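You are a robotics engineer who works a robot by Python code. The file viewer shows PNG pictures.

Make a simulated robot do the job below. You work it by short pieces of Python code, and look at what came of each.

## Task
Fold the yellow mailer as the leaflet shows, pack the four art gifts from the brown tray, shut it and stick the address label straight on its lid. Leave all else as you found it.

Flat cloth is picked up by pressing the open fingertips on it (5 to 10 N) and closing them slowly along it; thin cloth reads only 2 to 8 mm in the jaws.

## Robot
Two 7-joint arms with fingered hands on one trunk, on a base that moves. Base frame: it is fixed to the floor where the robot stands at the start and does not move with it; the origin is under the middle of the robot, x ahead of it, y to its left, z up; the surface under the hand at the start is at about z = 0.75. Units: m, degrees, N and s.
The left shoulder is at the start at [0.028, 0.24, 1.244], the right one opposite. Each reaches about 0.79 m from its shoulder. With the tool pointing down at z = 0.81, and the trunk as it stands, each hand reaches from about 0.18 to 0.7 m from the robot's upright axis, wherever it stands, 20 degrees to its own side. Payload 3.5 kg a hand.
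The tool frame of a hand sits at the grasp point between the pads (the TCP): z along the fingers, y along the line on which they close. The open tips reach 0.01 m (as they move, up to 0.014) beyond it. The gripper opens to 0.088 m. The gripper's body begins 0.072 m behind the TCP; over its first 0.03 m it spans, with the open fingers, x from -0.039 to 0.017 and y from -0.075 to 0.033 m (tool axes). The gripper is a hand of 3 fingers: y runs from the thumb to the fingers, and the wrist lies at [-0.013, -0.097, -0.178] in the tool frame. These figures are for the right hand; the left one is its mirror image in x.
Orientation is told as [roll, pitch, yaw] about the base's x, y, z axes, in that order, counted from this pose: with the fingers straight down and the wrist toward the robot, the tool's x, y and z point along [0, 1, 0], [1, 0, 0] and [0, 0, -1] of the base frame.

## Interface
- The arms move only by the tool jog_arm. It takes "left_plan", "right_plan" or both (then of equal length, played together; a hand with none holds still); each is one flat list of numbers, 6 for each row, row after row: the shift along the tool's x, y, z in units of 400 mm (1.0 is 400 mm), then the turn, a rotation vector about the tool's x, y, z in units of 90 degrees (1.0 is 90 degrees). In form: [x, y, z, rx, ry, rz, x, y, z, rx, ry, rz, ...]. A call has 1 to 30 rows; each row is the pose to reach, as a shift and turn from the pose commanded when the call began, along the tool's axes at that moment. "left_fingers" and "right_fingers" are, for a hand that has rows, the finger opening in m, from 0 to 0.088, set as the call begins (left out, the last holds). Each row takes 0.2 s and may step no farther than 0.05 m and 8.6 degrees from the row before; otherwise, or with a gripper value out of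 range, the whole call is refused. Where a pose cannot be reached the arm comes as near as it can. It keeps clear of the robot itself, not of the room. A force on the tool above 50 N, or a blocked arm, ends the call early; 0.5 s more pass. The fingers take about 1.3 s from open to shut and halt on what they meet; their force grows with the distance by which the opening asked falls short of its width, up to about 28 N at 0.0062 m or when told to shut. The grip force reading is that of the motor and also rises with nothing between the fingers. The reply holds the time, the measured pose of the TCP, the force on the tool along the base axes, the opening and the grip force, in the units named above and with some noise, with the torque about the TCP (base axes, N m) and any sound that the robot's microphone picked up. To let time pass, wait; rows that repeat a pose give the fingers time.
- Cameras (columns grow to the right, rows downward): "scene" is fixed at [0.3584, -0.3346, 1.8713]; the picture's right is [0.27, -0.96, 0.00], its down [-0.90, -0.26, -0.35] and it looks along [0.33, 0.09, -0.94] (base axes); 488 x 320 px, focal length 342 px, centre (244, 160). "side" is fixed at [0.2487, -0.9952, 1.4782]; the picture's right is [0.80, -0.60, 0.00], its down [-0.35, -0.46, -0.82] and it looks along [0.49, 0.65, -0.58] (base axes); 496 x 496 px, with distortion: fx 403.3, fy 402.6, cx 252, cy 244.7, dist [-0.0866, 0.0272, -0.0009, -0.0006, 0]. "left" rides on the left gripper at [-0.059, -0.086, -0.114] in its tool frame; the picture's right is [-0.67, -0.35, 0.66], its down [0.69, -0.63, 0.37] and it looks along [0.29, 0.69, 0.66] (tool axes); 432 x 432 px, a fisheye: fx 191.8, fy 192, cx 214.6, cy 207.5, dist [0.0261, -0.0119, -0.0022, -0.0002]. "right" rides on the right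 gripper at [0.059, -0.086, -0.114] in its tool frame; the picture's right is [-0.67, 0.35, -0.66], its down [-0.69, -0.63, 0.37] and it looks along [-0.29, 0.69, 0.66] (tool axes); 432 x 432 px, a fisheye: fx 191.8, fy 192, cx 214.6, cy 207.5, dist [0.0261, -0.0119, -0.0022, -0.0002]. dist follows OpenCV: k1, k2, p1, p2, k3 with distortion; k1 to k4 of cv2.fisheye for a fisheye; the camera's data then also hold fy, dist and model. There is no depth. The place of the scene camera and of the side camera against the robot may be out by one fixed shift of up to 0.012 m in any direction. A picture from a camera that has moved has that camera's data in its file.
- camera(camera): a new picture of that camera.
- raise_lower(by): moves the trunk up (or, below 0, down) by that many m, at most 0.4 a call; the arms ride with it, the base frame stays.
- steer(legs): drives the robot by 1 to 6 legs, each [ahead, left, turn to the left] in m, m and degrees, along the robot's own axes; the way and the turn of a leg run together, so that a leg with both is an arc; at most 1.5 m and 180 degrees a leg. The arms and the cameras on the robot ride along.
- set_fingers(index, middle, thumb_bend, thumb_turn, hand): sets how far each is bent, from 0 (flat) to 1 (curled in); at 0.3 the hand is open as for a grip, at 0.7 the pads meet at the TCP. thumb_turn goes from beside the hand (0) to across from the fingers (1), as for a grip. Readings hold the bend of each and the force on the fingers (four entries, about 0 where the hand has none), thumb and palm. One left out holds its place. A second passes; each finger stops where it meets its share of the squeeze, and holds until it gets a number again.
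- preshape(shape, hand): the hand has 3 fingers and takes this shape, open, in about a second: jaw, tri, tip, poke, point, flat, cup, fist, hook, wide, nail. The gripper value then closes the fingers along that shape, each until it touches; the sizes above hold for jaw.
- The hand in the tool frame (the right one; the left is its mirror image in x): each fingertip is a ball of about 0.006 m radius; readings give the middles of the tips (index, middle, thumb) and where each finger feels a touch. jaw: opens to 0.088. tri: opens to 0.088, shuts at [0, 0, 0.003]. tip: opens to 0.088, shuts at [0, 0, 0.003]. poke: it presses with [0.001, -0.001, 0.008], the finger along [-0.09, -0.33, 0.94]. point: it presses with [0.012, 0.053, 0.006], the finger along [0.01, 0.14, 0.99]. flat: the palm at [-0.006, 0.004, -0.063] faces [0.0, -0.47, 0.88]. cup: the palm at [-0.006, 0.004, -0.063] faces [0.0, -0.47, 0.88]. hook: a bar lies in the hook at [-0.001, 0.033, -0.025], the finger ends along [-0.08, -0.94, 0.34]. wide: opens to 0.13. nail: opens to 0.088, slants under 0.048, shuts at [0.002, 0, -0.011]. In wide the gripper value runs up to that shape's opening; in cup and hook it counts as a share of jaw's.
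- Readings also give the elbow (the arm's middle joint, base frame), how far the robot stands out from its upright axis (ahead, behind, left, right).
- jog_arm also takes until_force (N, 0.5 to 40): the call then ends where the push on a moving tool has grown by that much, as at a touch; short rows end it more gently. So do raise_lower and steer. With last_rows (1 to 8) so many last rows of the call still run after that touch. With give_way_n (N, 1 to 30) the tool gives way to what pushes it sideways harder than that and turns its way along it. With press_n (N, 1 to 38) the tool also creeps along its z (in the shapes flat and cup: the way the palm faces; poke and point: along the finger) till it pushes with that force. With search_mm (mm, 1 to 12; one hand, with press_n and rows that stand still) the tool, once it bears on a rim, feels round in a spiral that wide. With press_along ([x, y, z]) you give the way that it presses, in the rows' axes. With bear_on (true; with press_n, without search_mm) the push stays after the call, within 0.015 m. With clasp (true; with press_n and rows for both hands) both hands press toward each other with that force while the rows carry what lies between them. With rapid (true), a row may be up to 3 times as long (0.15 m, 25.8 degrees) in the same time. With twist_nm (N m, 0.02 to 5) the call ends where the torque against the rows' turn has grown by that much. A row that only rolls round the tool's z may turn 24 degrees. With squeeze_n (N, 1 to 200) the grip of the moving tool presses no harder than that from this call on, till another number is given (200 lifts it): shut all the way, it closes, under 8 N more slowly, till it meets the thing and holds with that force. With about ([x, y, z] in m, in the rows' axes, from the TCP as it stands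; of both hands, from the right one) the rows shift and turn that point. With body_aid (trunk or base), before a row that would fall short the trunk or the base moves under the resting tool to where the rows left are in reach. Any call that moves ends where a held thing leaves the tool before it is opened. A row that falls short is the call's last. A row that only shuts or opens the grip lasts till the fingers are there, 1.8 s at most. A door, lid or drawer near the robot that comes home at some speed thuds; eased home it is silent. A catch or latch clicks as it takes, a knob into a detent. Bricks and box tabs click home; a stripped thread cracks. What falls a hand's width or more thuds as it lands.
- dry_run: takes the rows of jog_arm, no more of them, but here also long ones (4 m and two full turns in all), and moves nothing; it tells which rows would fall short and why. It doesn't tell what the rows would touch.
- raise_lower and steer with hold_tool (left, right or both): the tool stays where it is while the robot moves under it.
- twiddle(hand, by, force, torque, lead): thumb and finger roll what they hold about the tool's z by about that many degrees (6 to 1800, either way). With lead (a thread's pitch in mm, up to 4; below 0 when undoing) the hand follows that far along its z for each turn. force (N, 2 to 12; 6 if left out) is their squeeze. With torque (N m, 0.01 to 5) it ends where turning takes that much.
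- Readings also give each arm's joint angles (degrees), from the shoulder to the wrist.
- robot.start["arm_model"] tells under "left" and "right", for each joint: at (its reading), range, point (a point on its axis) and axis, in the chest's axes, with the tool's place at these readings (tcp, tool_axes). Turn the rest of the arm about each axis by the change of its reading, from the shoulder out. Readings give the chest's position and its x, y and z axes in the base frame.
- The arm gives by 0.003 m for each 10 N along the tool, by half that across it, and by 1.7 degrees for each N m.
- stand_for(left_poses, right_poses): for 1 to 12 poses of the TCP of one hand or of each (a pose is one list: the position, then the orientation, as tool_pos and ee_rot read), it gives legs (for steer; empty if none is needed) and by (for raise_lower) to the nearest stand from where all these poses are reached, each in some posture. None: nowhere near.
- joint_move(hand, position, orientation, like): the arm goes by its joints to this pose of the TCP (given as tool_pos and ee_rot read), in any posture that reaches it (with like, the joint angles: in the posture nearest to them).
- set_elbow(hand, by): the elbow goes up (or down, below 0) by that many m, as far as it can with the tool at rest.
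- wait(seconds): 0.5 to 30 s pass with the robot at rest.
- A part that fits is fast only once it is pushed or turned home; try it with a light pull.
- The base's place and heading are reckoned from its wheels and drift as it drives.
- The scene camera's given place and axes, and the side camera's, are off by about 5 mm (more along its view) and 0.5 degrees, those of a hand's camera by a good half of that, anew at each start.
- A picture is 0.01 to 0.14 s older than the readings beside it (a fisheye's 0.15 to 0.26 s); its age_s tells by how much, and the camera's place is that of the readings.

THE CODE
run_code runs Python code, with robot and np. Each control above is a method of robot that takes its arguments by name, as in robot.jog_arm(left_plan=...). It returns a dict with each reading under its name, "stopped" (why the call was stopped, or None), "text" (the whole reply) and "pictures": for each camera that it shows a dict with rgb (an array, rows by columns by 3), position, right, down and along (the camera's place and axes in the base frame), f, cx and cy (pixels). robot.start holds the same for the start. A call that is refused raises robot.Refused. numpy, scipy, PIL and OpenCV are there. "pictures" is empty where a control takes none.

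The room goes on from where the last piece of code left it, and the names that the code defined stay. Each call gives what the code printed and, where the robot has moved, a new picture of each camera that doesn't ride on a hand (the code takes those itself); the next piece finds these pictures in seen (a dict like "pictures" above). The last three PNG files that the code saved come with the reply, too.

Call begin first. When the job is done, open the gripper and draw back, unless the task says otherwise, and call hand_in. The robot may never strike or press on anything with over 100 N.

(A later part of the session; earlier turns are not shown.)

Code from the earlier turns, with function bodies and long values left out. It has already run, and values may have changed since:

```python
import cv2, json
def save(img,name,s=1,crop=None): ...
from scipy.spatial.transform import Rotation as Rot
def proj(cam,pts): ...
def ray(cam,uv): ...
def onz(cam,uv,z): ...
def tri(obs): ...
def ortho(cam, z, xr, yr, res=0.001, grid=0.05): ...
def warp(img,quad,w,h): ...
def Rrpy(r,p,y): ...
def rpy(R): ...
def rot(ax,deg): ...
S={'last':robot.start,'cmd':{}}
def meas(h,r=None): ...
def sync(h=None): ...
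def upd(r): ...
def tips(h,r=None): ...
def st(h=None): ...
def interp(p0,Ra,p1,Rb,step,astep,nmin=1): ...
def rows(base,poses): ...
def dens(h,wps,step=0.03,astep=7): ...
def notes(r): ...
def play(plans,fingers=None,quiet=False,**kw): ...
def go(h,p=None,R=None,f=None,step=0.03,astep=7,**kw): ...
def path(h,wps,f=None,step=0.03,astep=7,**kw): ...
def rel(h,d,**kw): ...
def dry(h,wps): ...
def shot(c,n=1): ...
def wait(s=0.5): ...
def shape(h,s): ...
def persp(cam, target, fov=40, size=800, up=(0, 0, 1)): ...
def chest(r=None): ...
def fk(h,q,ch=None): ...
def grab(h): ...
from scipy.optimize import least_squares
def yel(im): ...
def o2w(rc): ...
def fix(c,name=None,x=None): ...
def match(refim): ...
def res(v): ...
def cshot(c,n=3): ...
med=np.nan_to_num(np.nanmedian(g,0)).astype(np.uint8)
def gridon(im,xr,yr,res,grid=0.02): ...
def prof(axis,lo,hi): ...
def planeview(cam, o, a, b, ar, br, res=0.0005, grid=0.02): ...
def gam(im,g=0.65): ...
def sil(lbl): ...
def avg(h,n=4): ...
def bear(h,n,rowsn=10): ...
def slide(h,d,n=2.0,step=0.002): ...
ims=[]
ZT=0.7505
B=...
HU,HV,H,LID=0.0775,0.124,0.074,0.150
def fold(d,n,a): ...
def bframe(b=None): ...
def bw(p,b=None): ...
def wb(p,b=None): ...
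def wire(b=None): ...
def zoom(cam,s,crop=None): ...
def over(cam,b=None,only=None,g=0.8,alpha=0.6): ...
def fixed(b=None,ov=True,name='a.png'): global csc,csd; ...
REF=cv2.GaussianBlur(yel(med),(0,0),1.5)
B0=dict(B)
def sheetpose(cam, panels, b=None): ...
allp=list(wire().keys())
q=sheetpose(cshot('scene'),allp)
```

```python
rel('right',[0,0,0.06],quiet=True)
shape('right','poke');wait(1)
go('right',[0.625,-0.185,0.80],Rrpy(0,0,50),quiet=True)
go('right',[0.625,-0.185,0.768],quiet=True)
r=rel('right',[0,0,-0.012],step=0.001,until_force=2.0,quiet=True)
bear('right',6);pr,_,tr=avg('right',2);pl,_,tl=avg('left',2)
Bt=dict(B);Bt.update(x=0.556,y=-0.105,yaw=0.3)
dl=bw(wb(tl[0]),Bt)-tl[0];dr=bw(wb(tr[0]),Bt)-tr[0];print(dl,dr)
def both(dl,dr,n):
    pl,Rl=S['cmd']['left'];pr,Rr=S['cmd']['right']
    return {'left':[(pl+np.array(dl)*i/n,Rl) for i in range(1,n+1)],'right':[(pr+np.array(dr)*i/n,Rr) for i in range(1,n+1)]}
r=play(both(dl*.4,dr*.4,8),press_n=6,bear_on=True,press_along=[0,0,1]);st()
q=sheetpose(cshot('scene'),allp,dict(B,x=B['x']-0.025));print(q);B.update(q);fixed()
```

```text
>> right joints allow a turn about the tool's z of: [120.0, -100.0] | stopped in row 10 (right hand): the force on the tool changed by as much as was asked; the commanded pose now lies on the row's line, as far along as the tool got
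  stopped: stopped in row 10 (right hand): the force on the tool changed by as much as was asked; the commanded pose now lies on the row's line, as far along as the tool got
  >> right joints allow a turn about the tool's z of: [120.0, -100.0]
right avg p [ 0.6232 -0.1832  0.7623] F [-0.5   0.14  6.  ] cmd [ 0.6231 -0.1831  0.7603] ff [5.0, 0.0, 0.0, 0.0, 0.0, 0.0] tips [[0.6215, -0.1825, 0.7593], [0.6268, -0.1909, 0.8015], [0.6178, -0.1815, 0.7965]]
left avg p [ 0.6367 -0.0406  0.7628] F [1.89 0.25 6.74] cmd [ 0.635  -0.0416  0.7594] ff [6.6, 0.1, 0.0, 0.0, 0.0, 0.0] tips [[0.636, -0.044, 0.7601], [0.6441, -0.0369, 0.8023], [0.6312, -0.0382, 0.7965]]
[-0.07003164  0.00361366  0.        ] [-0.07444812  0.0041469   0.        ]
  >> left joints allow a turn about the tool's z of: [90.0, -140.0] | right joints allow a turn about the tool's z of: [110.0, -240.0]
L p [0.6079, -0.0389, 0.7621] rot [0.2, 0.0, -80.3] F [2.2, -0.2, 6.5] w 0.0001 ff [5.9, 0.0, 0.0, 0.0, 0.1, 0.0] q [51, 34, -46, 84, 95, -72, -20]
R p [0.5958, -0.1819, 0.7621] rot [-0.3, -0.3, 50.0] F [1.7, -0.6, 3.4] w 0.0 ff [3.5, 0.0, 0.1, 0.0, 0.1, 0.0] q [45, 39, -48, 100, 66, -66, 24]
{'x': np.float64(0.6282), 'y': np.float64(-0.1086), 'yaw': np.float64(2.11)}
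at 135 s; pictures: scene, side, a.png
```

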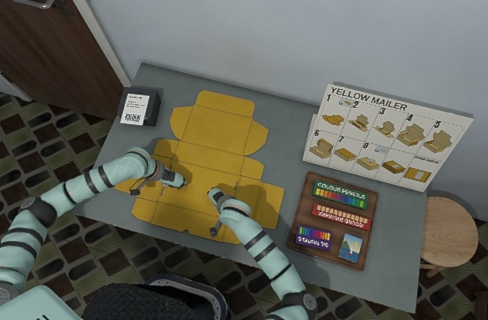

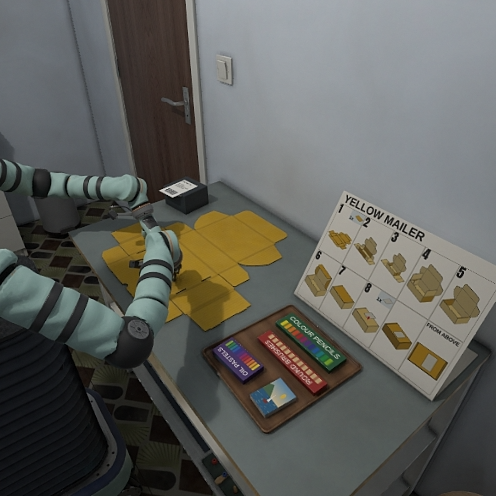

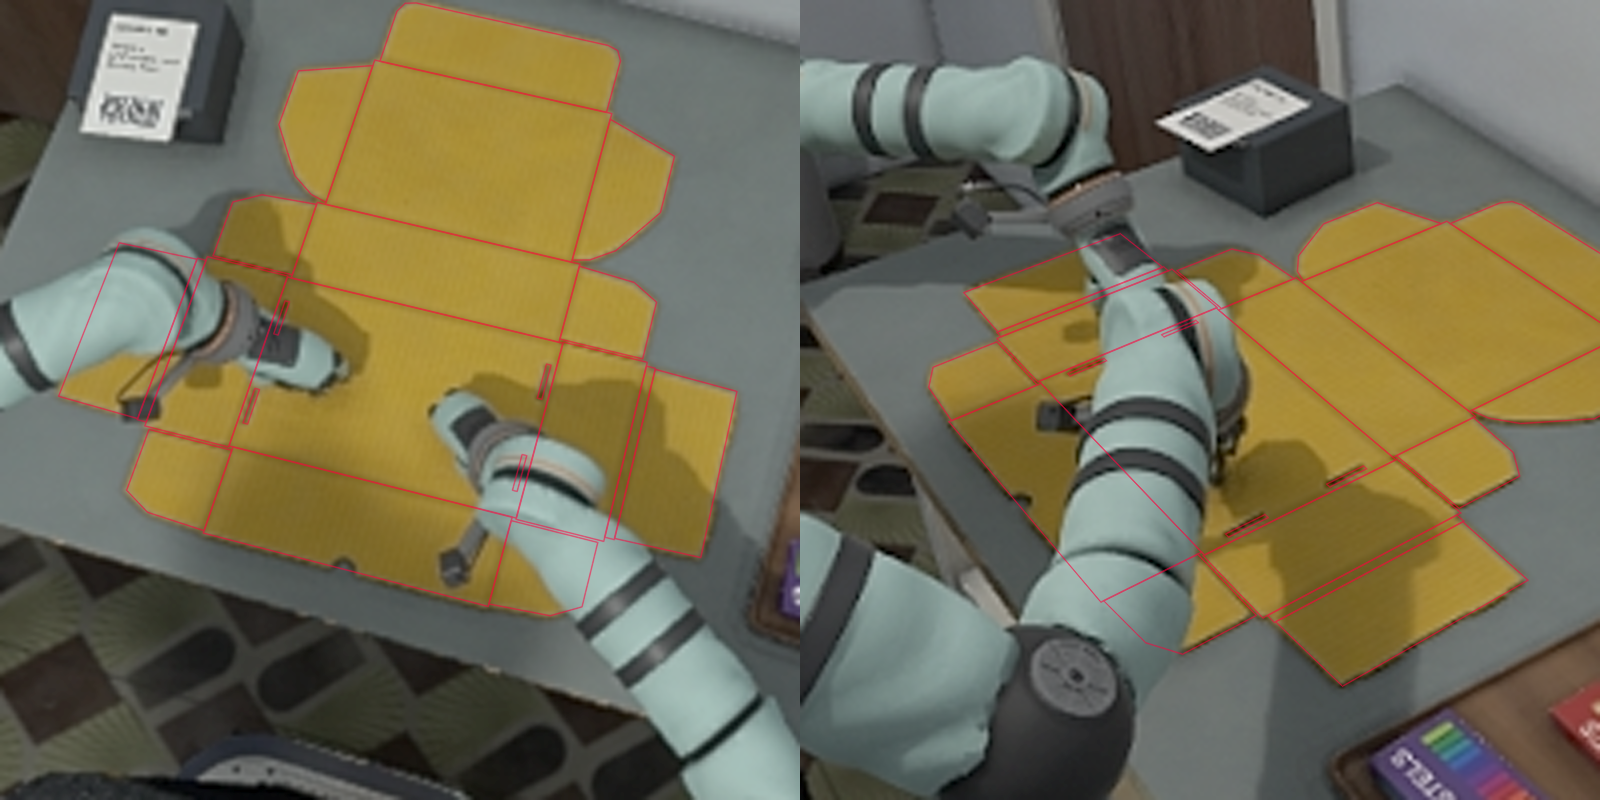

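```python
play(both([0,0,0.05],[0,0,0.05],3),quiet=True)
shape('left','flat');shape('right','flat');wait(1)
def tipT(h,i): return np.array(S['last'][h+'_fingertips'][i],float)
def at(P,R,pt): return np.array(P,float)-R@np.array(pt,float)
print(tipT('left',1),tipT('right',1))
Rl=Rrpy(0,20,-45);Rr=Rrpy(0,20,45)
play({'left':dens('left',[(at([0.66,-0.035,0.80],Rl,tipT('left',1)),Rl),(at([0.66,-0.035,0.768],Rl,tipT('left',1)),Rl)]),'right':dens('right',[(at([0.66,-0.175,0.80],Rr,tipT('right',1)),Rr),(at([0.66,-0.175,0.768],Rr,tipT('right',1)),Rr)])},quiet=True)
def touch(h,d,F=2.0,step=0.001):
    r=rel(h,d,step=step,until_force=F,quiet=True);return r
_play=play
def play(plans,fingers=None,quiet=False,**kw):
    import io,contextlib
    buf=io.StringIO()
    with contextlib.redirect_stdout(buf): r=_play(plans,fingers,False,**kw)
    import re
    t=buf.getvalue();t=re.sub(r"(left|right) joints allow a turn about the tool's z of: \[[^\]]*\]( \| )?","",t)
    t=t.replace("the force on the tool changed by as much as was asked; the commanded pose now lies on the row's line, as far along as the tool got","touch")
    for l in t.split('\n'):
        if l.strip() not in('','>>') and not l.startswith('  stopped:'): print(l)
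    return r
for h in ['left','right']:
    touch(h,[0,0,-0.014]);bear(h,5)
pr,_,tr=avg('right',2);pl,_,tl=avg('left',2)
dl=bw(wb(tl[1]),Bt)-tl[1];dr=bw(wb(tr[1]),Bt)-tr[1];print(dl,dr)
dn=[float(x) for x in Rr.T@np.array([0,0,-1.])]
r=play(both(dl*.4,dr*.4,8),press_n=5,bear_on=True,press_along=dn);st()
q=sheetpose(cshot('scene'),allp,dict(B,x=B['x']-0.02));print(q);B.update(q);fixed()
```

```text
[ 0.0142  0.0886 -0.0158] [-0.0088  0.0868 -0.0128]
  >> stopped in row 10 (left hand): touch
  >> stopped in row 12 (right hand): touch
right avg p [ 0.5915 -0.2303  0.7703] F [-0.61 -0.57  5.12] cmd [ 0.5912 -0.2305  0.7691] ff [0.0, 5.7, 0.0, 0.0, 0.1, 0.0] tips [[0.6432, -0.1638, 0.7634], [0.6608, -0.1734, 0.7574], [0.609, -0.165, 0.7929]]
left avg p [0.5874 0.0154 0.7709] F [0.32 0.24 5.23] cmd [0.588  0.0161 0.7699] ff [0.0, 5.7, 0.0, 0.0, 0.0, 0.0] tips [[0.6379, -0.0471, 0.7619], [0.6567, -0.0405, 0.7561], [0.6048, -0.0502, 0.7917]]
[-0.07006341  0.00266523  0.        ] [-0.07426297  0.00260235  0.        ]
L p [0.5587, 0.0173, 0.7709] rot [0.0, 19.4, -44.5] F [0.5, 0.7, 5.7] w 0.0 ff [0.0, 5.7, 0.1, 0.0, 0.0, 0.0] q [55, 45, -58, 102, 81, -86, 44]
R p [0.5627, -0.2279, 0.7715] rot [-0.1, 19.0, 44.8] F [2.0, -0.3, 6.0] w 0.0808 ff [0.0, 5.4, 0.0, 0.0, 0.1, 0.0] q [53, 44, -55, 102, 81, -87, 42]
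{'x': np.float64(0.6246), 'y': np.float64(-0.1081), 'yaw': np.float64(1.96)}
at 155 s; pictures: scene, side, a.png
```

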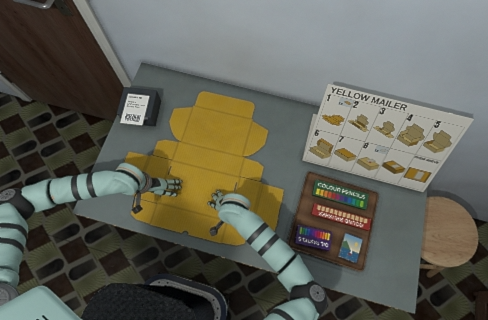

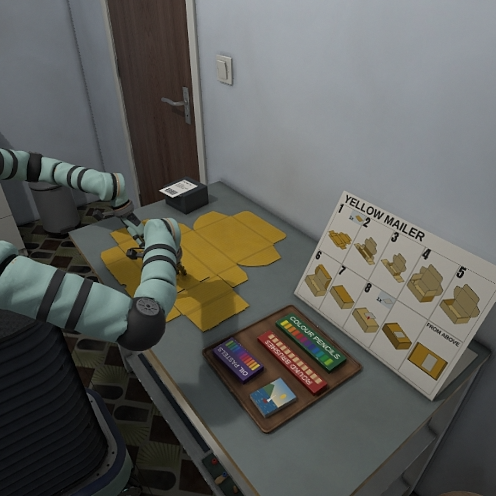

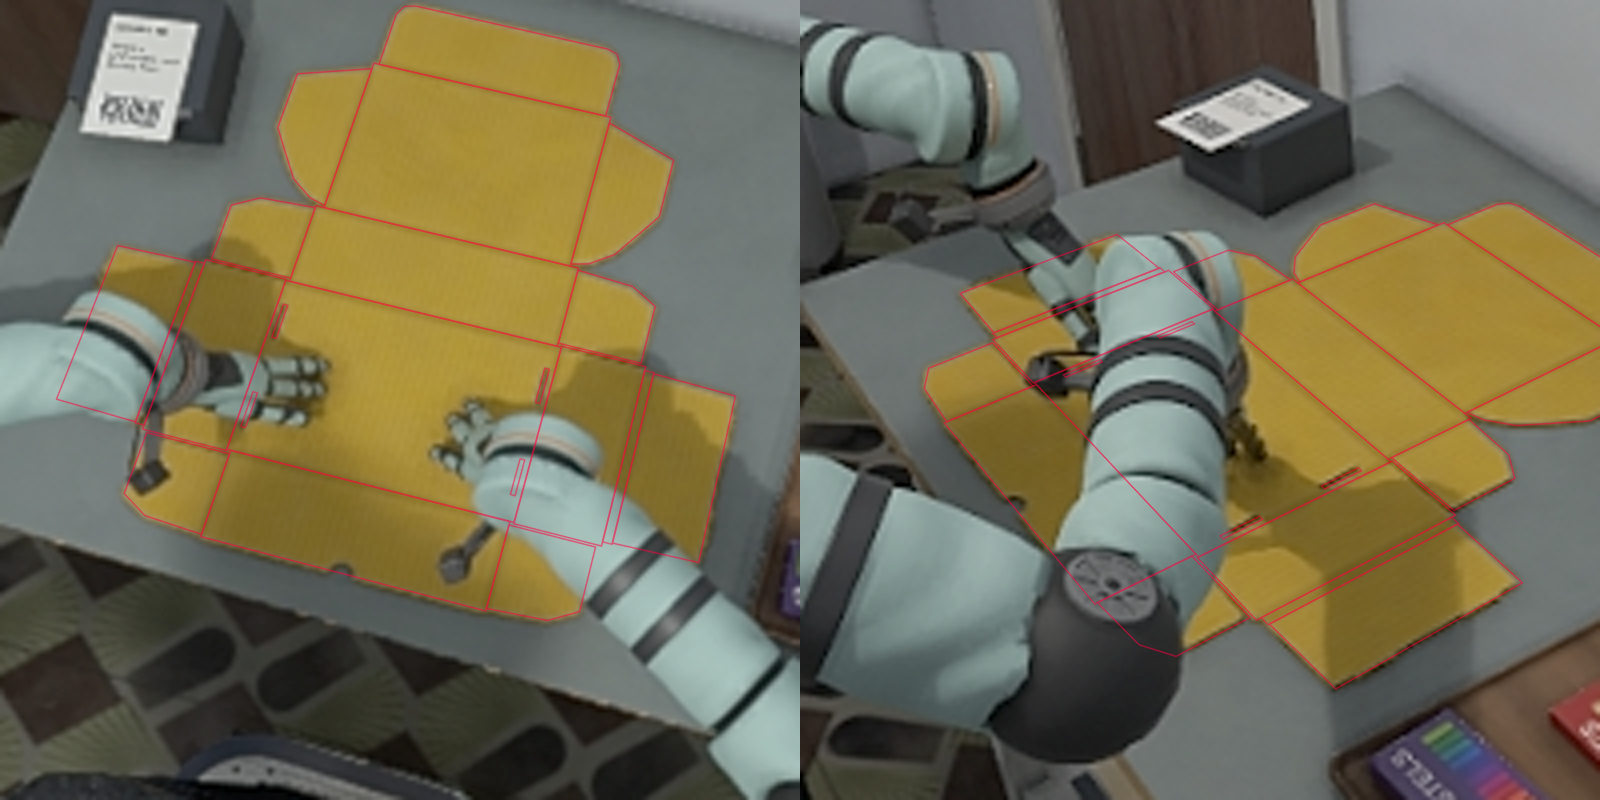

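```python
play(both([0,0,0.05],[0,0,0.05],3))
shape('left','poke');shape('right','poke');wait(1)
Rl=Rrpy(0,0,-20);Rr=Rrpy(0,0,20)
PL=bw([0.088,0.245,0]);PR=bw([0.088,-0.245,0]);print(PL,PR)
def zz(p,z): return np.array([p[0],p[1],z])
play({'left':dens('left',[(zz(PL,0.81),Rl),(zz(PL,0.767),Rl)]),'right':dens('right',[(zz(PR,0.81),Rr),(zz(PR,0.767),Rr)])})
for h in ['left','right']:
    touch(h,[0,0,-0.014]);bear(h,2.5)
pr,_,tr=avg('right',2);pl,_,tl=avg('left',2)
dl=bw([0.073+0.003,0.245,0],Bt)-tl[0];dr=bw([0.073+0.003,-0.245,0],Bt)-tr[0];dl[2]=dr[2]=0;print(dl,dr)
r=play(both(dl*.5,dr*.5,14),press_n=2.5,press_along=[0,0,1]);st()
q=sheetpose(cshot('scene'),allp,dict(B,x=B['x']-0.025));print(q);B.update(q);fixed()
```

```text
[0.70416908 0.13976642 0.7515    ] [ 0.72092795 -0.34994691  0.7515    ]
  >> stopped in row 9 (left hand): touch
  >> stopped in row 9 (right hand): touch
right avg p [ 0.7226 -0.35    0.7605] F [-0.16 -0.31  2.62] cmd [ 0.7214 -0.3495  0.7581] ff [3.7, 0.1, 0.1, 0.1, 0.0, 0.0] tips [[0.7236, -0.3481, 0.7576], [0.7228, -0.3574, 0.8011], [0.719, -0.3457, 0.7945]]
left avg p [0.7052 0.1387 0.7596] F [-0.92  0.38  3.1 ] cmd [0.7062 0.1405 0.7584] ff [2.4, 0.0, 0.0, 0.1, 0.0, 0.1] tips [[0.7073, 0.1367, 0.7566], [0.7061, 0.1464, 0.801], [0.7008, 0.1349, 0.7932]]
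[-0.07661044  0.00364759  0.        ] [-0.09035789 -0.00148001  0.        ]
L p [0.6666, 0.1409, 0.7592] rot [0.3, 0.9, -20.6] F [0.9, -0.3, 3.2] w 0.0 ff [3.1, 0.0, 0.1, 0.1, 0.0, 0.0] q [44, 53, -44, 90, 64, -58, 38]
R p [0.6791, -0.3502, 0.7599] rot [-0.2, 0.9, 20.2] F [1.5, -0.2, 2.2] w 0.0 ff [1.3, 0.0, 0.2, 0.0, 0.0, 0.0] q [44, 50, -41, 87, 64, -60, 35]
{'x': np.float64(0.5975), 'y': np.float64(-0.1069), 'yaw': np.float64(1.12)}
at 176 s; pictures: scene, side, a.png
```

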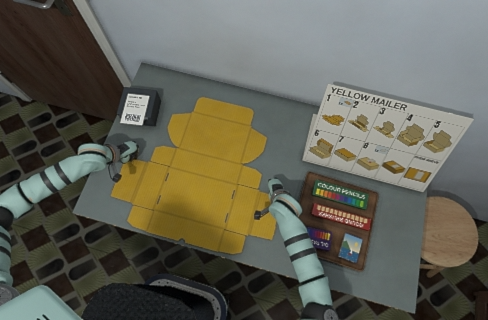

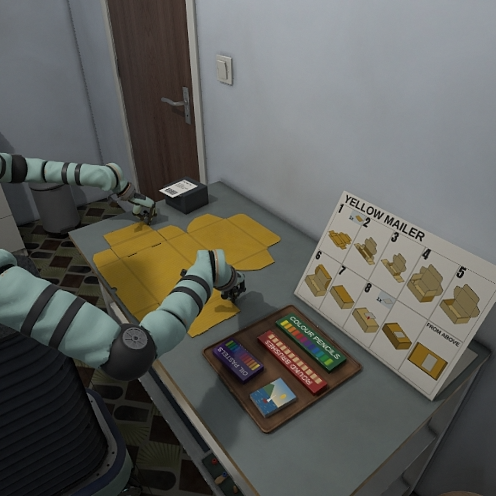

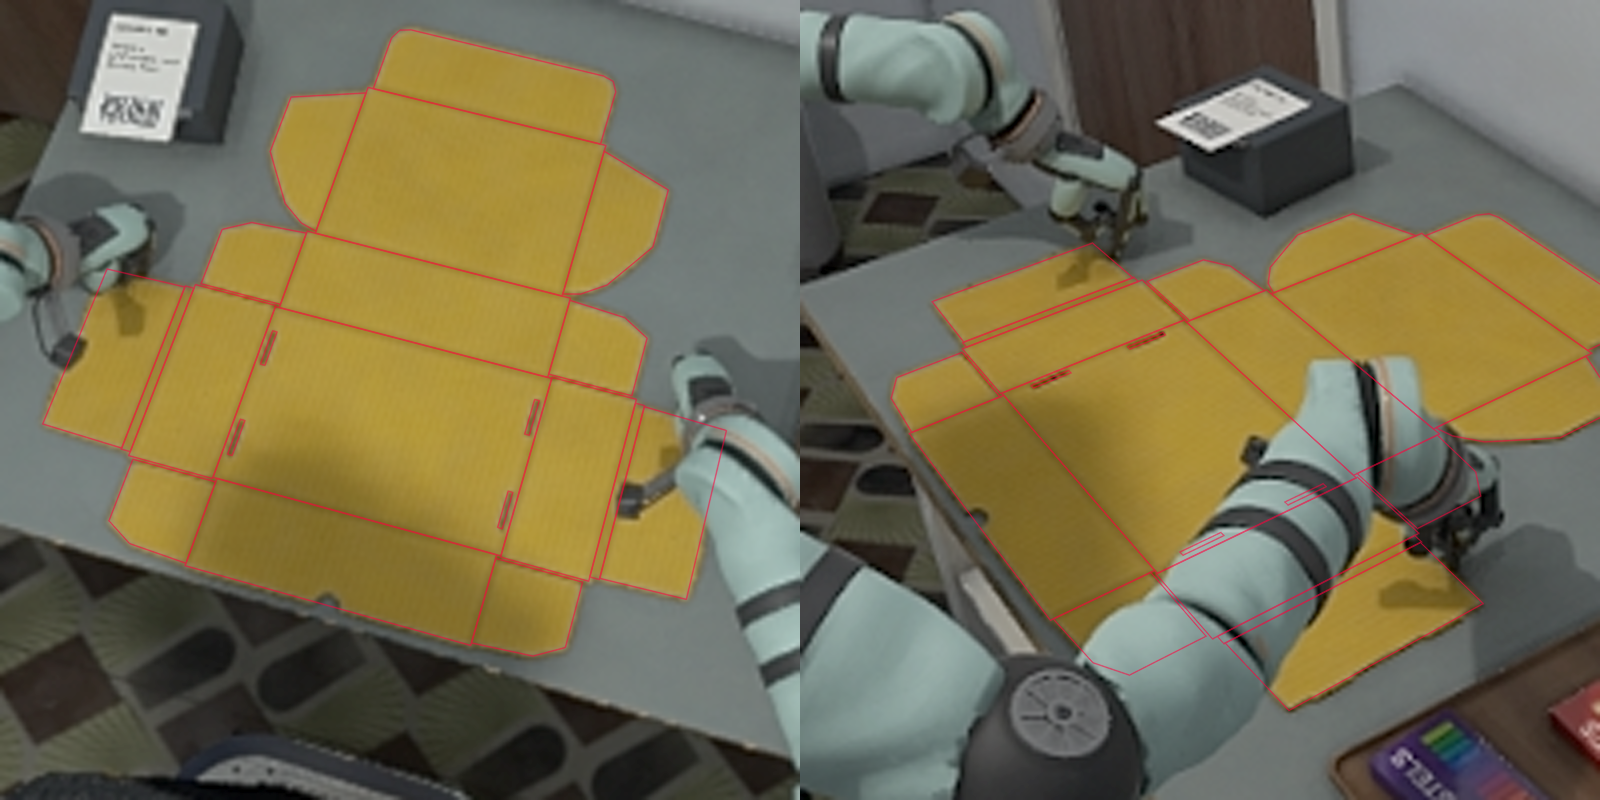

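```python
Bt.update(x=0.556,yaw=0.2)
dl=bw([0.073,0.245,0],Bt)-bw([0.073,0.245,0]);dr=bw([0.073,-0.245,0],Bt)-bw([0.073,-0.245,0]);dl[1]=dr[1]=0;print(dl,dr)
r=play(both(dl,dr,14),press_n=2.5,press_along=[0,0,1]);st()
play(both([0.004,0,0.06],[0.004,0,0.06],4))
q=sheetpose(cshot('scene'),allp,dict(B,x=0.556,yaw=0.2));print(q);B.update(q);fixed()
```

```text
[-0.03755283  0.          0.        ] [-0.04542017  0.          0.        ]
L p [0.6295, 0.1406, 0.7567] rot [0.4, 1.1, -20.6] F [-0.5, -0.6, 0.5] w 0.0 ff [1.2, 0.0, 0.0, 0.0, 0.1, 0.0] q [38, 56, -43, 99, 60, -60, 44]
R p [0.6326, -0.3494, 0.7591] rot [-0.2, 0.9, 20.2] F [0.6, 0.9, 1.6] w 0.0 ff [1.8, 0.1, 0.0, 0.0, 0.1, 0.0] q [37, 54, -40, 99, 60, -62, 42]
{'x': np.float64(0.5525), 'y': np.float64(-0.1054), 'yaw': np.float64(0.31)}
at 181 s; pictures: scene, side, a.png
```

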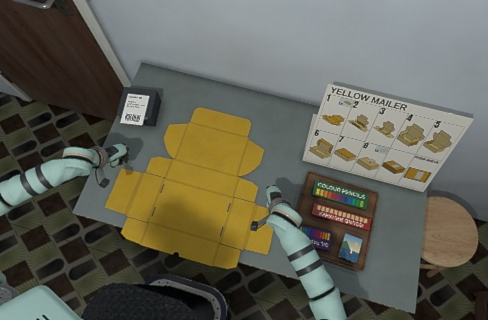

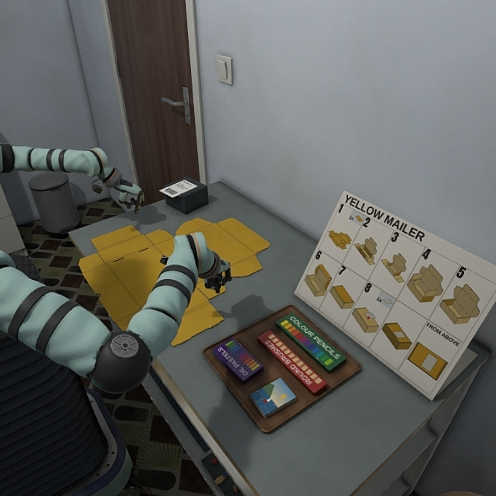

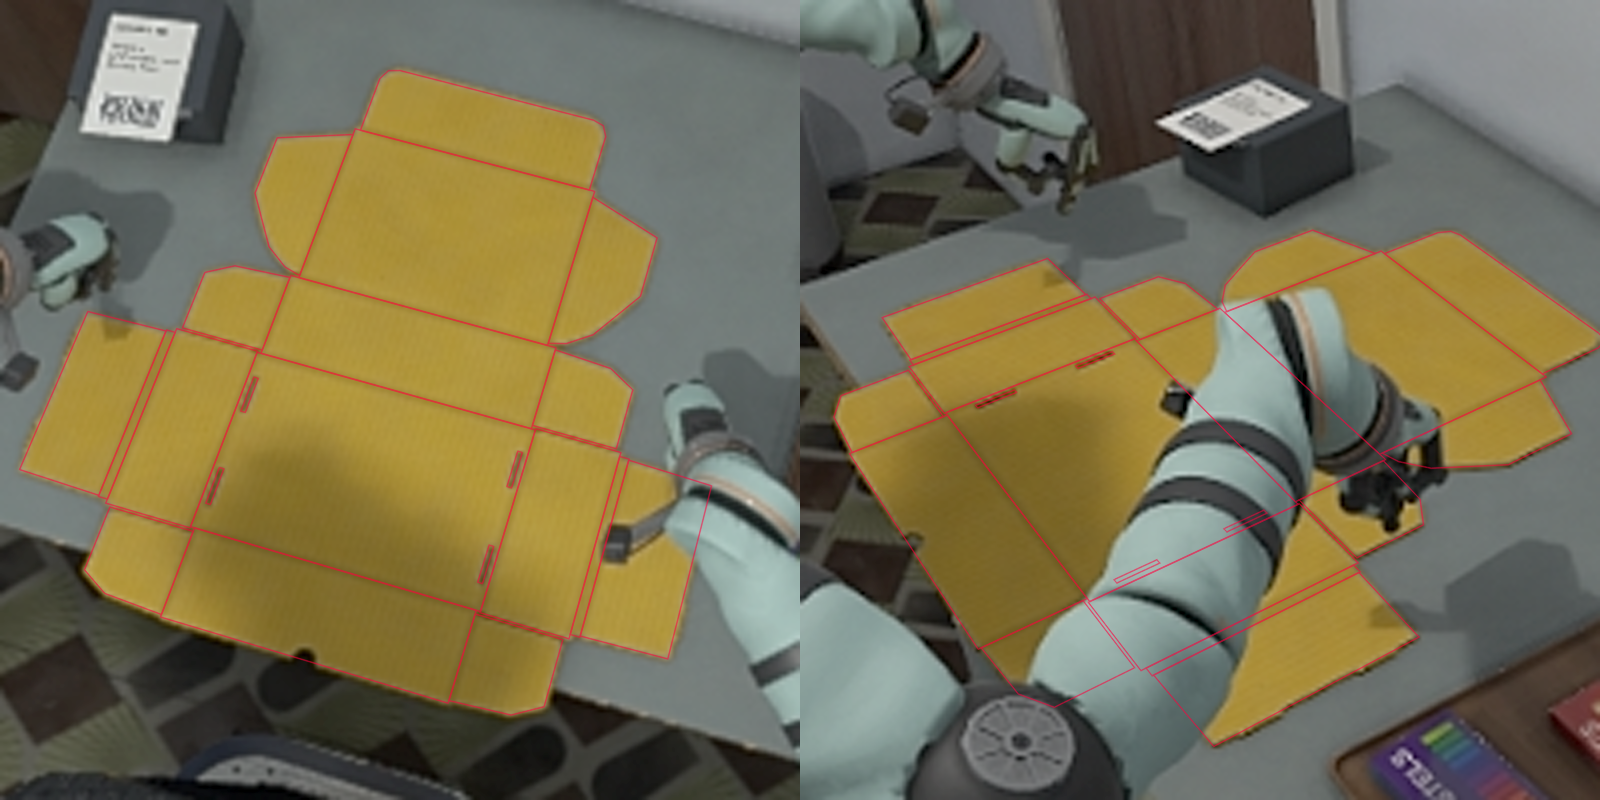

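```python
def hold(h,P,R,n=7,z0=0.769,i=0,zs=None):
    pt=tipT(h,i);p,Rc=S['cmd'][h]
    zs=zs or 0.82
    path(h,[(at(zz(P,zs),R,pt),R),(at(zz(P,z0),R,pt),R)])
    touch(h,[0,0,-0.016]);bear(h,n)
    print('hold',h,np.round(tips(h)[i],4),S['last'][h+'_force'])
hold('left',bw([0.0,0.05,0]),Rrpy(0,0,-75),8)
rel('right',[-0.05,0,0.03])
def thumbhook(h,f=0.04):
    shape(h,'nail');go(h,f=f);wait(1)
    for i in range(3): upd(robot.set_fingers(index=0.0,middle=0.0,hand=h))
    print(S['last'][h+'_fingertips'])
thumbhook('right')
for yw in (20,35):
    R=Rrpy(0,-15,yw);pt=tipT('right',2)
    dry('right',[(at([0.385,-0.19,0.82],R,pt),R),(at([0.385,-0.19,0.738],R,pt),R),(at([0.41,-0.18,0.738],R,pt),R),(at([0.50,-0.18,0.81],R,pt),R)])
```

```text
>> stopped in row 12 (left hand): touch
hold left [ 0.5532 -0.0533  0.7601] [-0.6, 1.1, 9.1]
[[0.0098, 0.0809, -0.0209], [-0.0084, 0.0886, -0.0145], [0.0007, -0.0275, -0.0115]]
every row is in reach
right fingertips at the last pose, as now bent (base frame): [[0.592, -0.137, 0.846], [0.606, -0.152, 0.842], [0.499, -0.18, 0.809]]
every row is in reach
right fingertips at the last pose, as now bent (base frame): [[0.577, -0.114, 0.846], [0.595, -0.125, 0.842], [0.499, -0.18, 0.809]]
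at 197 s; pictures: scene, side
```

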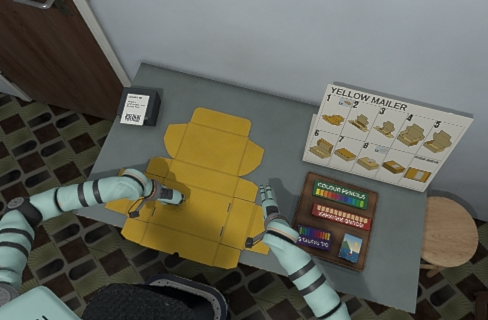

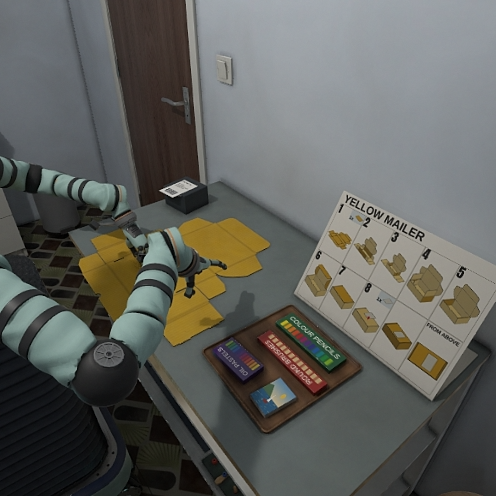

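```python
Rf=Rrpy(0,-15,15);pt=tipT('right',2)
def arcF(th,r,v,off=0.007):
    d,n=fold(np.array([-1.,0,0]),np.array([0,0,1.]),th);return bw(np.array([-HU,v,0])+d*r-n*off)
path('right',[(at([0.385,-0.18,0.84],Rf,pt),Rf),(at([0.385,-0.18,0.738],Rf,pt),Rf)]);st('right');print(S['last']['right_elbow'])
go('right',at(arcF(0,0.067,-0.07,0.012),Rf,pt),step=0.01);st('right')
for th in [0,10,20,30,45]:
    go('right',at(arcF(th,0.067-0.005*th/45,-0.07),Rf,pt),step=0.005);r=wait(.5);print(th,r['right_mean force'],r['right_finger forces'],r['left_mean force'])
B['F']=45;fixed()
cl=cshot('left');save(over(persp(cl,bw([-0.07,-0.05,0.02]),80,800)),'b.png')
```

```text
>> right hand out of reach, approached as far as the arm can: row 7 (row 7: the arm would meet the robot's body; short by 0.004 m and 0.0 degrees) | 
  SHORT right [ 0.0396 -0.0427  0.1046] 4.0
R p [0.4533, -0.2157, 0.8386] rot [-0.1, -11.1, 16.0] F [-0.4, 0.3, -0.4] w 0.0935 ff [0.1, 0.0, 0.0, 0.0, 0.0, 0.1] q [-5, -1, -23, 144, 23, -100, 30]
[0.1069, -0.3271, 0.8265]
  SHORT right [-0.0028 -0.0023  0.01  ] 0.5
R p [0.4343, -0.1715, 0.7455] rot [-0.5, -10.8, 16.2] F [-4.4, -6.3, 31.8] w 0.091 ff [0.1, 0.0, 0.1, 0.0, 32.2, 0.0] q [-6, 12, -38, 129, 4, -77, 45]
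0 [-4.6, -6.79, 22.29] [0.0, 0.1, 0.0, 0.0, 22.5, 0.0] [-0.3, 0.63, 7.6]
10 [0.19, -2.06, 5.21] [0.1, 0.0, 0.0, 0.0, 5.3, 0.0] [-0.18, 0.47, 6.3]
20 [-0.2, -0.09, 0.11] [0.0, 0.1, 0.0, 0.1, 0.0, 0.1] [0.78, 0.09, 7.88]
30 [-0.28, -0.14, 0.16] [0.0, 0.1, 0.1, 0.0, 0.1, 0.0] [-1.8, 3.61, 8.67]
45 [0.29, 0.17, 0.02] [0.1, 0.0, 0.0, 0.0, 0.0, 0.1] [-0.95, 3.14, 9.38]
at 211 s; pictures: scene, side, a.png, b.png
```

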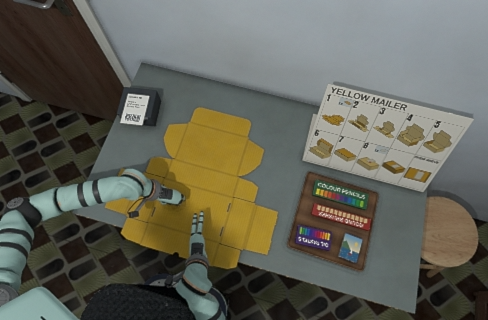

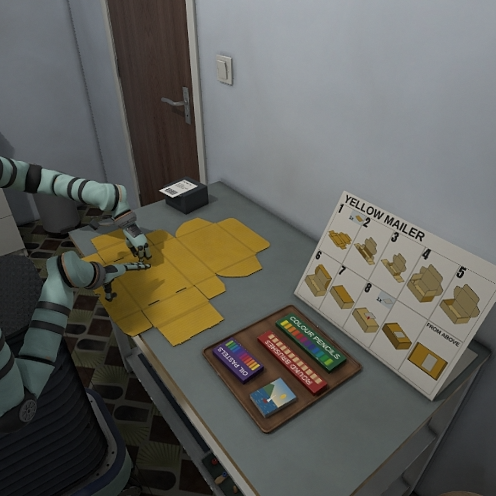

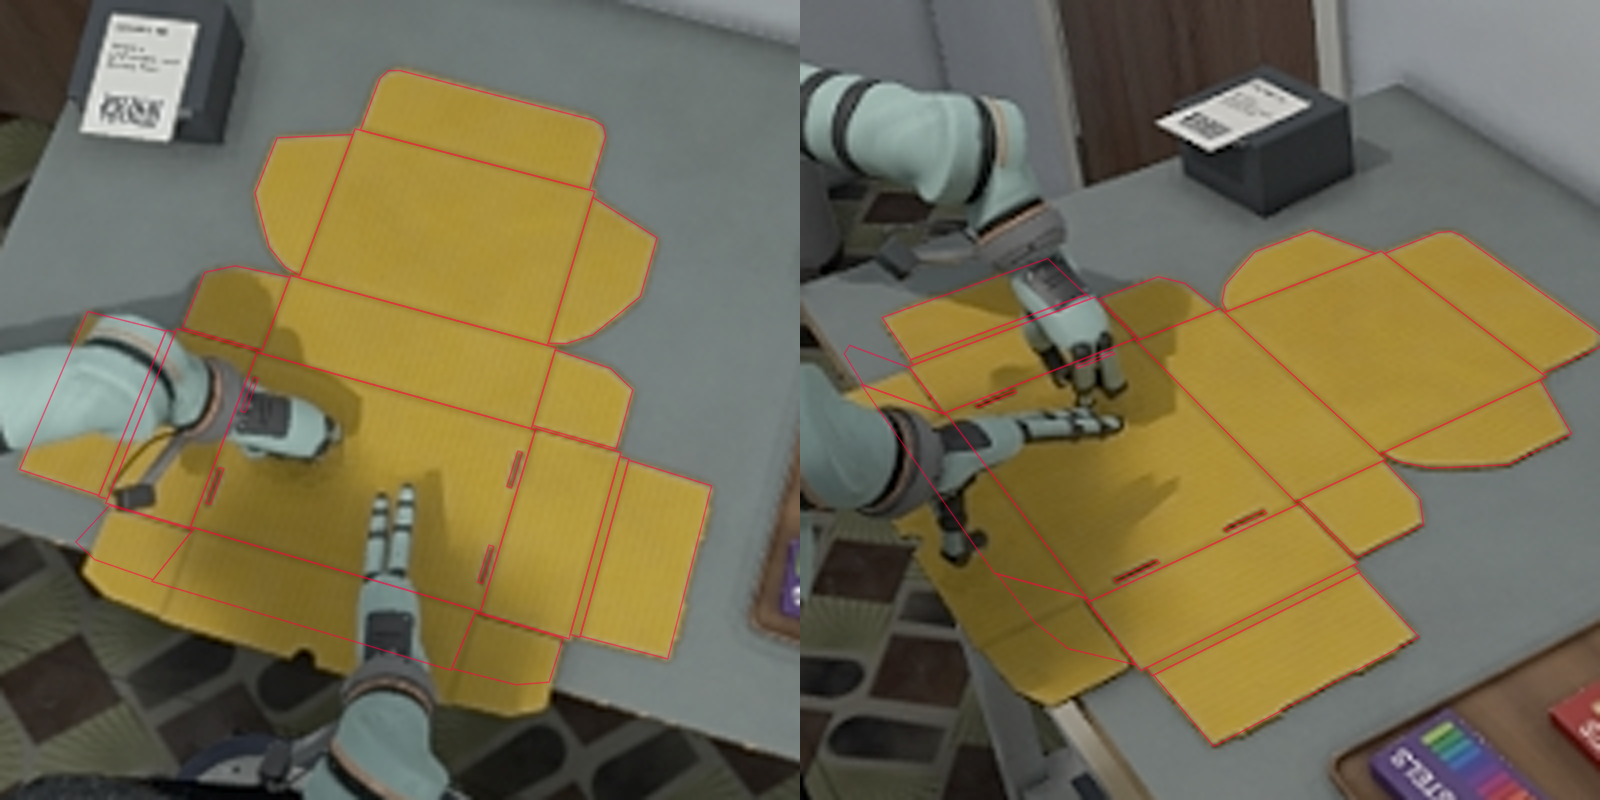

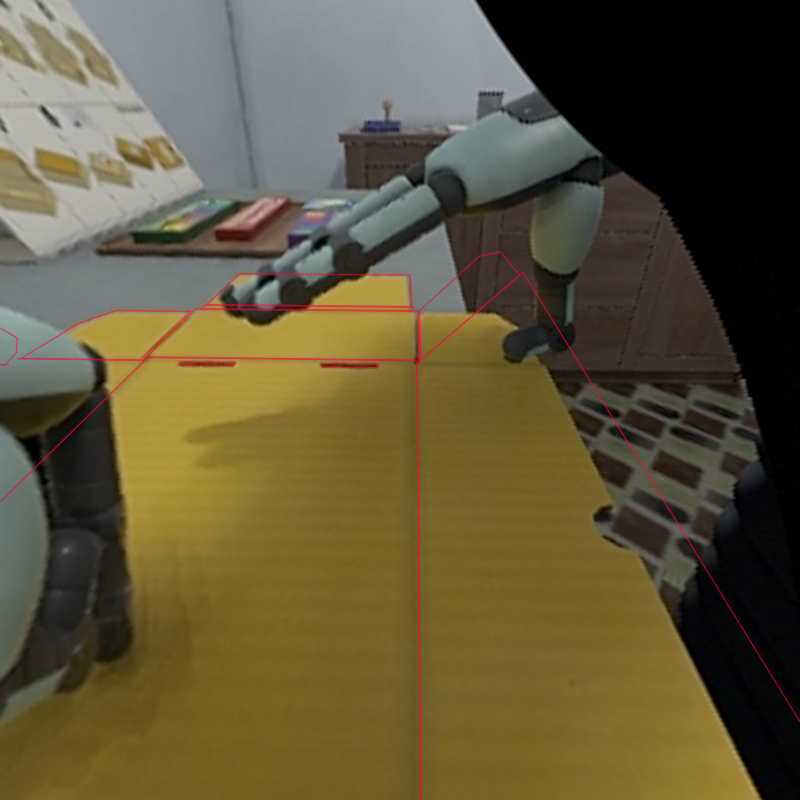

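```python
class Abort(Exception): pass
def play(plans,fingers=None,quiet=False,soft=False,**kw):
    import io,contextlib,re
    # dry run first (first 30 rows)
    if not soft:
        n=min(30,max(len(v) for v in plans.values()))
        a={h+'_plan':rows(S['cmd'][h],(list(v)+[v[-1]]*30)[:n]) for h,v in plans.items()}
        t=robot.dry_run(**a)['text']
        if 'every row is in reach' not in t: raise Abort('dry: '+t)
    buf=io.StringIO()
    with contextlib.redirect_stdout(buf): r=_play(plans,fingers,False,**kw)
    t=buf.getvalue();t=re.sub(r"(left|right) joints allow a turn about the tool's z of: \[[^\]]*\]( \| )?","",t)
    t=t.replace("the force on the tool changed by as much as was asked; the commanded pose now lies on the row's line, as far along as the tool got","touch")
    for l in t.split('\n'):
        if l.strip() not in('','>>') and not l.startswith('  stopped:'): print(l)
    if not soft:
        if 'SHORT' in t or 'out of reach' in t: raise Abort('short')
        if r['stopped'] and 'until_force' not in kw: raise Abort('stopped')
    return r
play(both([0,0,0.05],[0.02,0,0.05],3))
r=upd(robot.steer(legs=[[-0.09,0,0]]));notes(r);sync();print(r['robot x, y, heading'],r['stands out'],r['chest position']);st()
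r=upd(robot.set_elbow(hand='right',by=0.12));notes(r);sync();print(r['right_elbow']);st('right')
for c in ['scene','side','left','right']: print(c,sheetpose(cshot(c),allp))
B['F']=0
```

```text
[0.006, -0.1026, -0.1] [0.496, 0.264, 0.461, 0.359] [0.0262, -0.1028, 1.1313]
L p [0.4628, -0.0532, 0.8082] rot [0.1, -0.1, -74.5] F [-0.5, 0.4, 0.6] w 0.0 ff [0.0, 0.1, 0.0, 0.0, 0.0, 0.1] q [54, 44, -54, 105, 87, -66, 5]
R p [0.3849, -0.168, 0.8354] rot [-0.2, -11.3, 16.1] F [-0.1, 0.3, -0.5] w 0.0937 ff [0.0, 0.0, 0.0, 0.1, 0.0, 0.0] q [11, 12, -36, 137, 24, -105, 57]
[0.2572, -0.502, 0.9463]
R p [0.3845, -0.1682, 0.8356] rot [-0.2, -11.2, 16.2] F [0.0, -0.2, -0.2] w 0.0937 ff [0.0, 0.0, 0.1, 0.0, 0.1, 0.0] q [45, 43, -66, 139, 38, -110, 108]
scene {'x': np.float64(0.553), 'y': np.float64(-0.1059), 'yaw': np.float64(0.33)}
side {'x': np.float64(0.5528), 'y': np.float64(-0.1069), 'yaw': np.float64(0.27)}
left {'x': np.float64(0.5494), 'y': np.float64(-0.1037), 'yaw': np.float64(0.5)}
right {'x': np.float64(0.5462), 'y': np.float64(-0.1047), 'yaw': np.float64(0.44)}
at 215 s; pictures: scene, side
```

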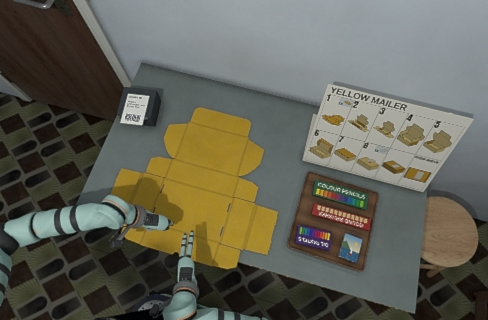

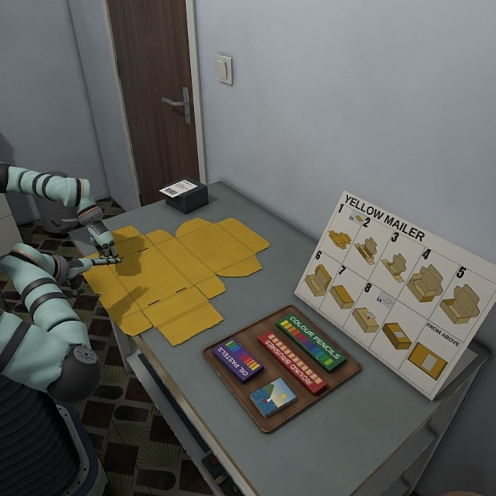

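```python
WS=dict(R=np.eye(3),t=np.zeros(3))
def cshot(c,n=3):
    k=shot(c,n);k['hand']=c;k=fix(k)
    if c in('scene','side'):
        k['position']=WS['R']@k['position']+WS['t']
        for a in('right','down','along'): k[a]=WS['R']@k[a]
    return k
def reg(qf,qh):
    # shift fixed cameras so that pose qf (seen by them) becomes qh (seen by hands)
    Rz=rot('z',qh['yaw']-qf['yaw']);t=np.array([qh['x'],qh['y'],0])-Rz@np.array([qf['x'],qf['y'],0])
    WS['R']=Rz@WS['R'];WS['t']=Rz@WS['t']+t
def qmean(qs): return {k:float(np.mean([q[k] for q in qs])) for k in qs[0]}
play({'left':dens('left',[([0.50,0.03,0.90],Rrpy(0,0,-40))]),'right':dens('right',[([0.45,-0.24,0.90],Rrpy(0,-10,20))])});wait(1)
near=['base','Bk','F','eBL','eBR','sL','sR','eFL','eFR','slotL0','slotL1','slotR0','slotR1']
qs=[]
for i in range(2):
    wait(.5);qs+=[sheetpose(cshot(c),near) for c in['left','right']]
print(qs);qh=qmean(qs);qf=sheetpose(cshot('scene'),allp);print(qh,qf);reg(qf,qh);B.update(qh)
hold('left',bw([0.0,0.05,0]),Rrpy(0,0,-65),8)
path('right',[(at([0.38,-0.18,0.84],Rf,pt),Rf),(at([0.38,-0.18,0.738],Rf,pt),Rf)],step=0.02);st('right');print(S['last']['right_elbow'])
wait(.5);fixed();cl=cshot('left');save(over(persp(cl,bw([-0.09,-0.05,0.0]),80,800)),'b.png')
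```

```text
[{'x': np.float64(0.5487), 'y': np.float64(-0.1064), 'yaw': np.float64(0.6)}, {'x': np.float64(0.5503), 'y': np.float64(-0.1058), 'yaw': np.float64(0.65)}, {'x': np.float64(0.5487), 'y': np.float64(-0.1064), 'yaw': np.float64(0.6)}, {'x': np.float64(0.5503), 'y': np.float64(-0.1058), 'yaw': np.float64(0.65)}]
{'x': 0.5495, 'y': -0.1061, 'yaw': 0.625} {'x': np.float64(0.5527), 'y': np.float64(-0.1058), 'yaw': np.float64(0.39)}
  >> stopped in row 14 (left hand): touch
hold left [ 0.5483 -0.0553  0.76  ] [-2.1, 1.6, 8.1]
R p [0.4092, -0.1725, 0.7344] rot [0.0, -14.9, 15.0] F [-0.8, -0.5, 0.1] w 0.0937 ff [0.0, 0.1, 0.1, 0.0, 0.0, 0.0] q [40, 42, -76, 121, 12, -85, 106]
[0.2375, -0.5042, 0.9289]
at 232 s; pictures: scene, side, a.png, b.png
```

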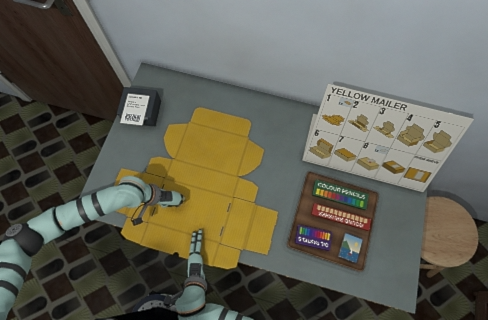

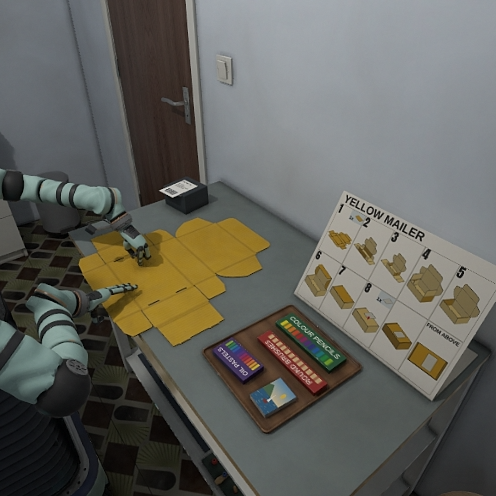

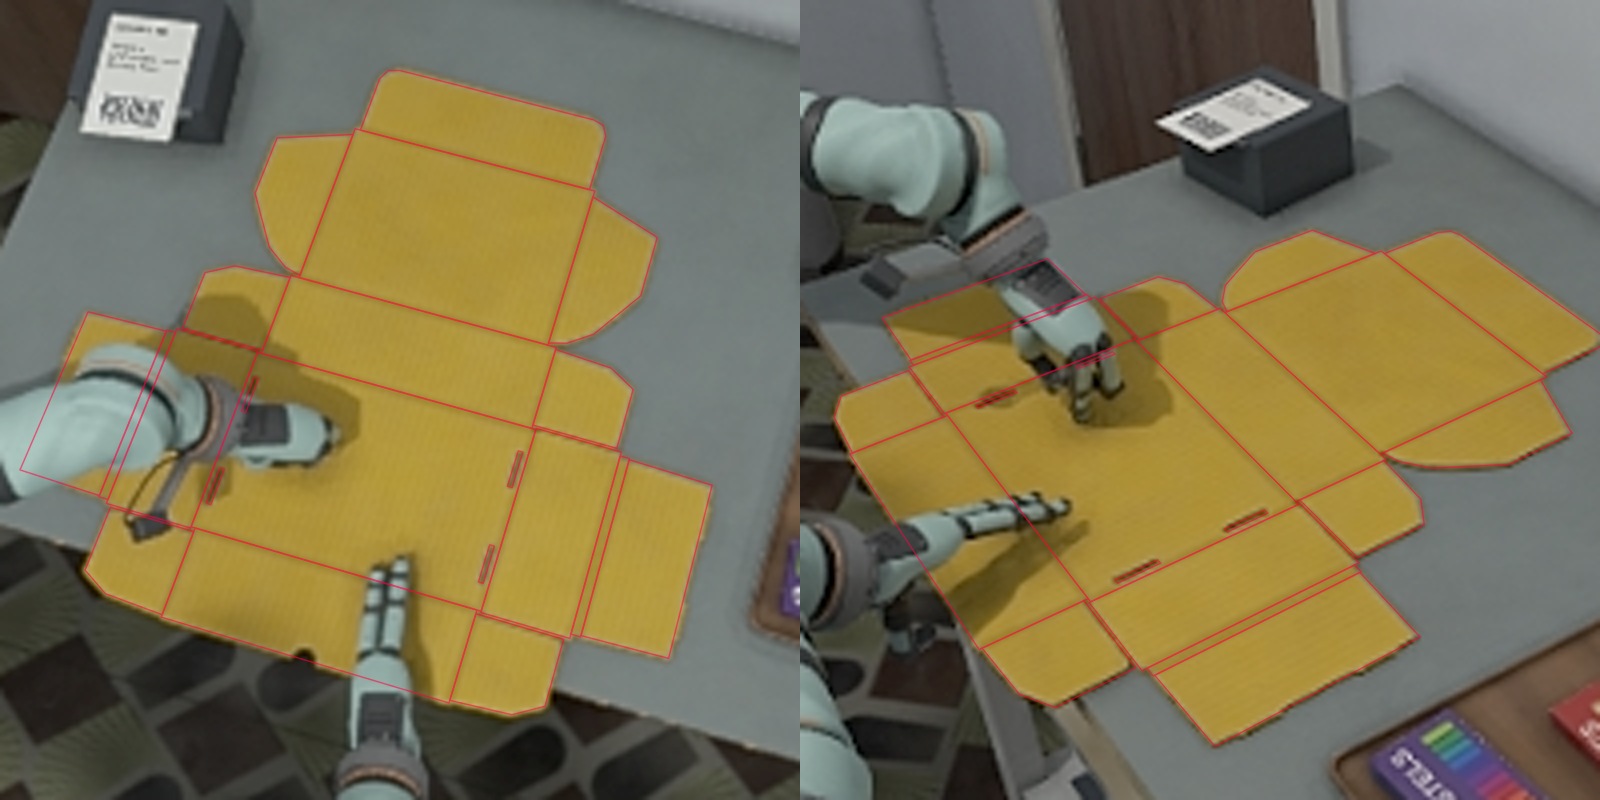

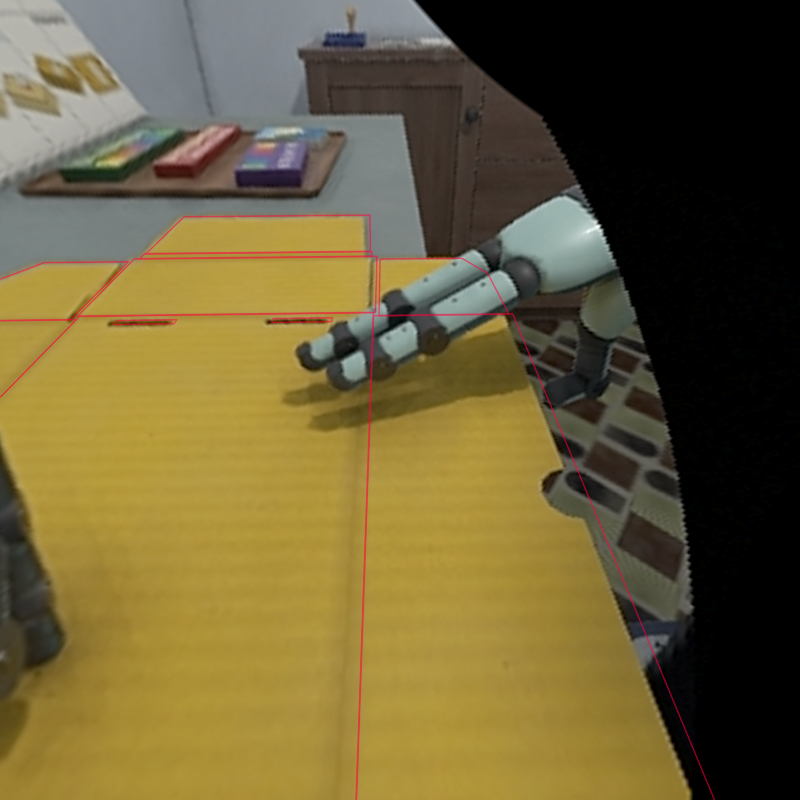

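```python
go('right',at(arcF(0,0.065,-0.07,0.012),Rf,pt),step=0.005);st('right')
for th in [0,10,20,30,40,50]:
    go('right',at(arcF(th,0.065-0.005*th/45,-0.07),Rf,pt),step=0.005);r=wait(.5);print(th,r['right_mean force'],r['right_finger forces'],r['left_mean force'])
B['F']=50;fixed()
cl=cshot('left');save(over(persp(cl,bw([-0.07,-0.05,0.02]),80,800)),'b.png')
```

```text
R p [0.4344, -0.1686, 0.7375] rot [0.0, -14.9, 15.1] F [-0.5, -0.3, -1.2] w 0.0937 ff [0.0, 0.0, 0.1, 0.0, 0.0, 0.0] q [43, 41, -74, 117, 14, -82, 104]
0 [-0.2, -0.13, -1.01] [0.0, 0.0, 0.0, 0.0, 0.9, 0.0] [-1.95, 2.97, 9.14]
10 [0.12, -0.07, -2.39] [0.0, 0.1, 0.0, 0.0, 2.4, 0.0] [-0.58, 1.65, 8.63]
20 [-0.85, -0.62, -3.5] [0.0, 0.0, 0.0, 0.0, 3.3, 0.0] [-0.19, 0.35, 8.41]
30 [-1.47, -0.9, -3.33] [0.1, 0.0, 0.0, 0.0, 3.7, 0.0] [0.45, 0.29, 8.93]
40 [-2.86, -2.22, -4.15] [0.0, 0.0, 0.1, 0.0, 4.2, 0.1] [3.17, 0.84, 9.0]
50 [-4.89, -1.97, -2.94] [0.0, 0.0, 0.0, 0.0, 4.7, 0.0] [4.53, 0.17, 8.93]
at 242 s; pictures: scene, side, a.png, b.png
```

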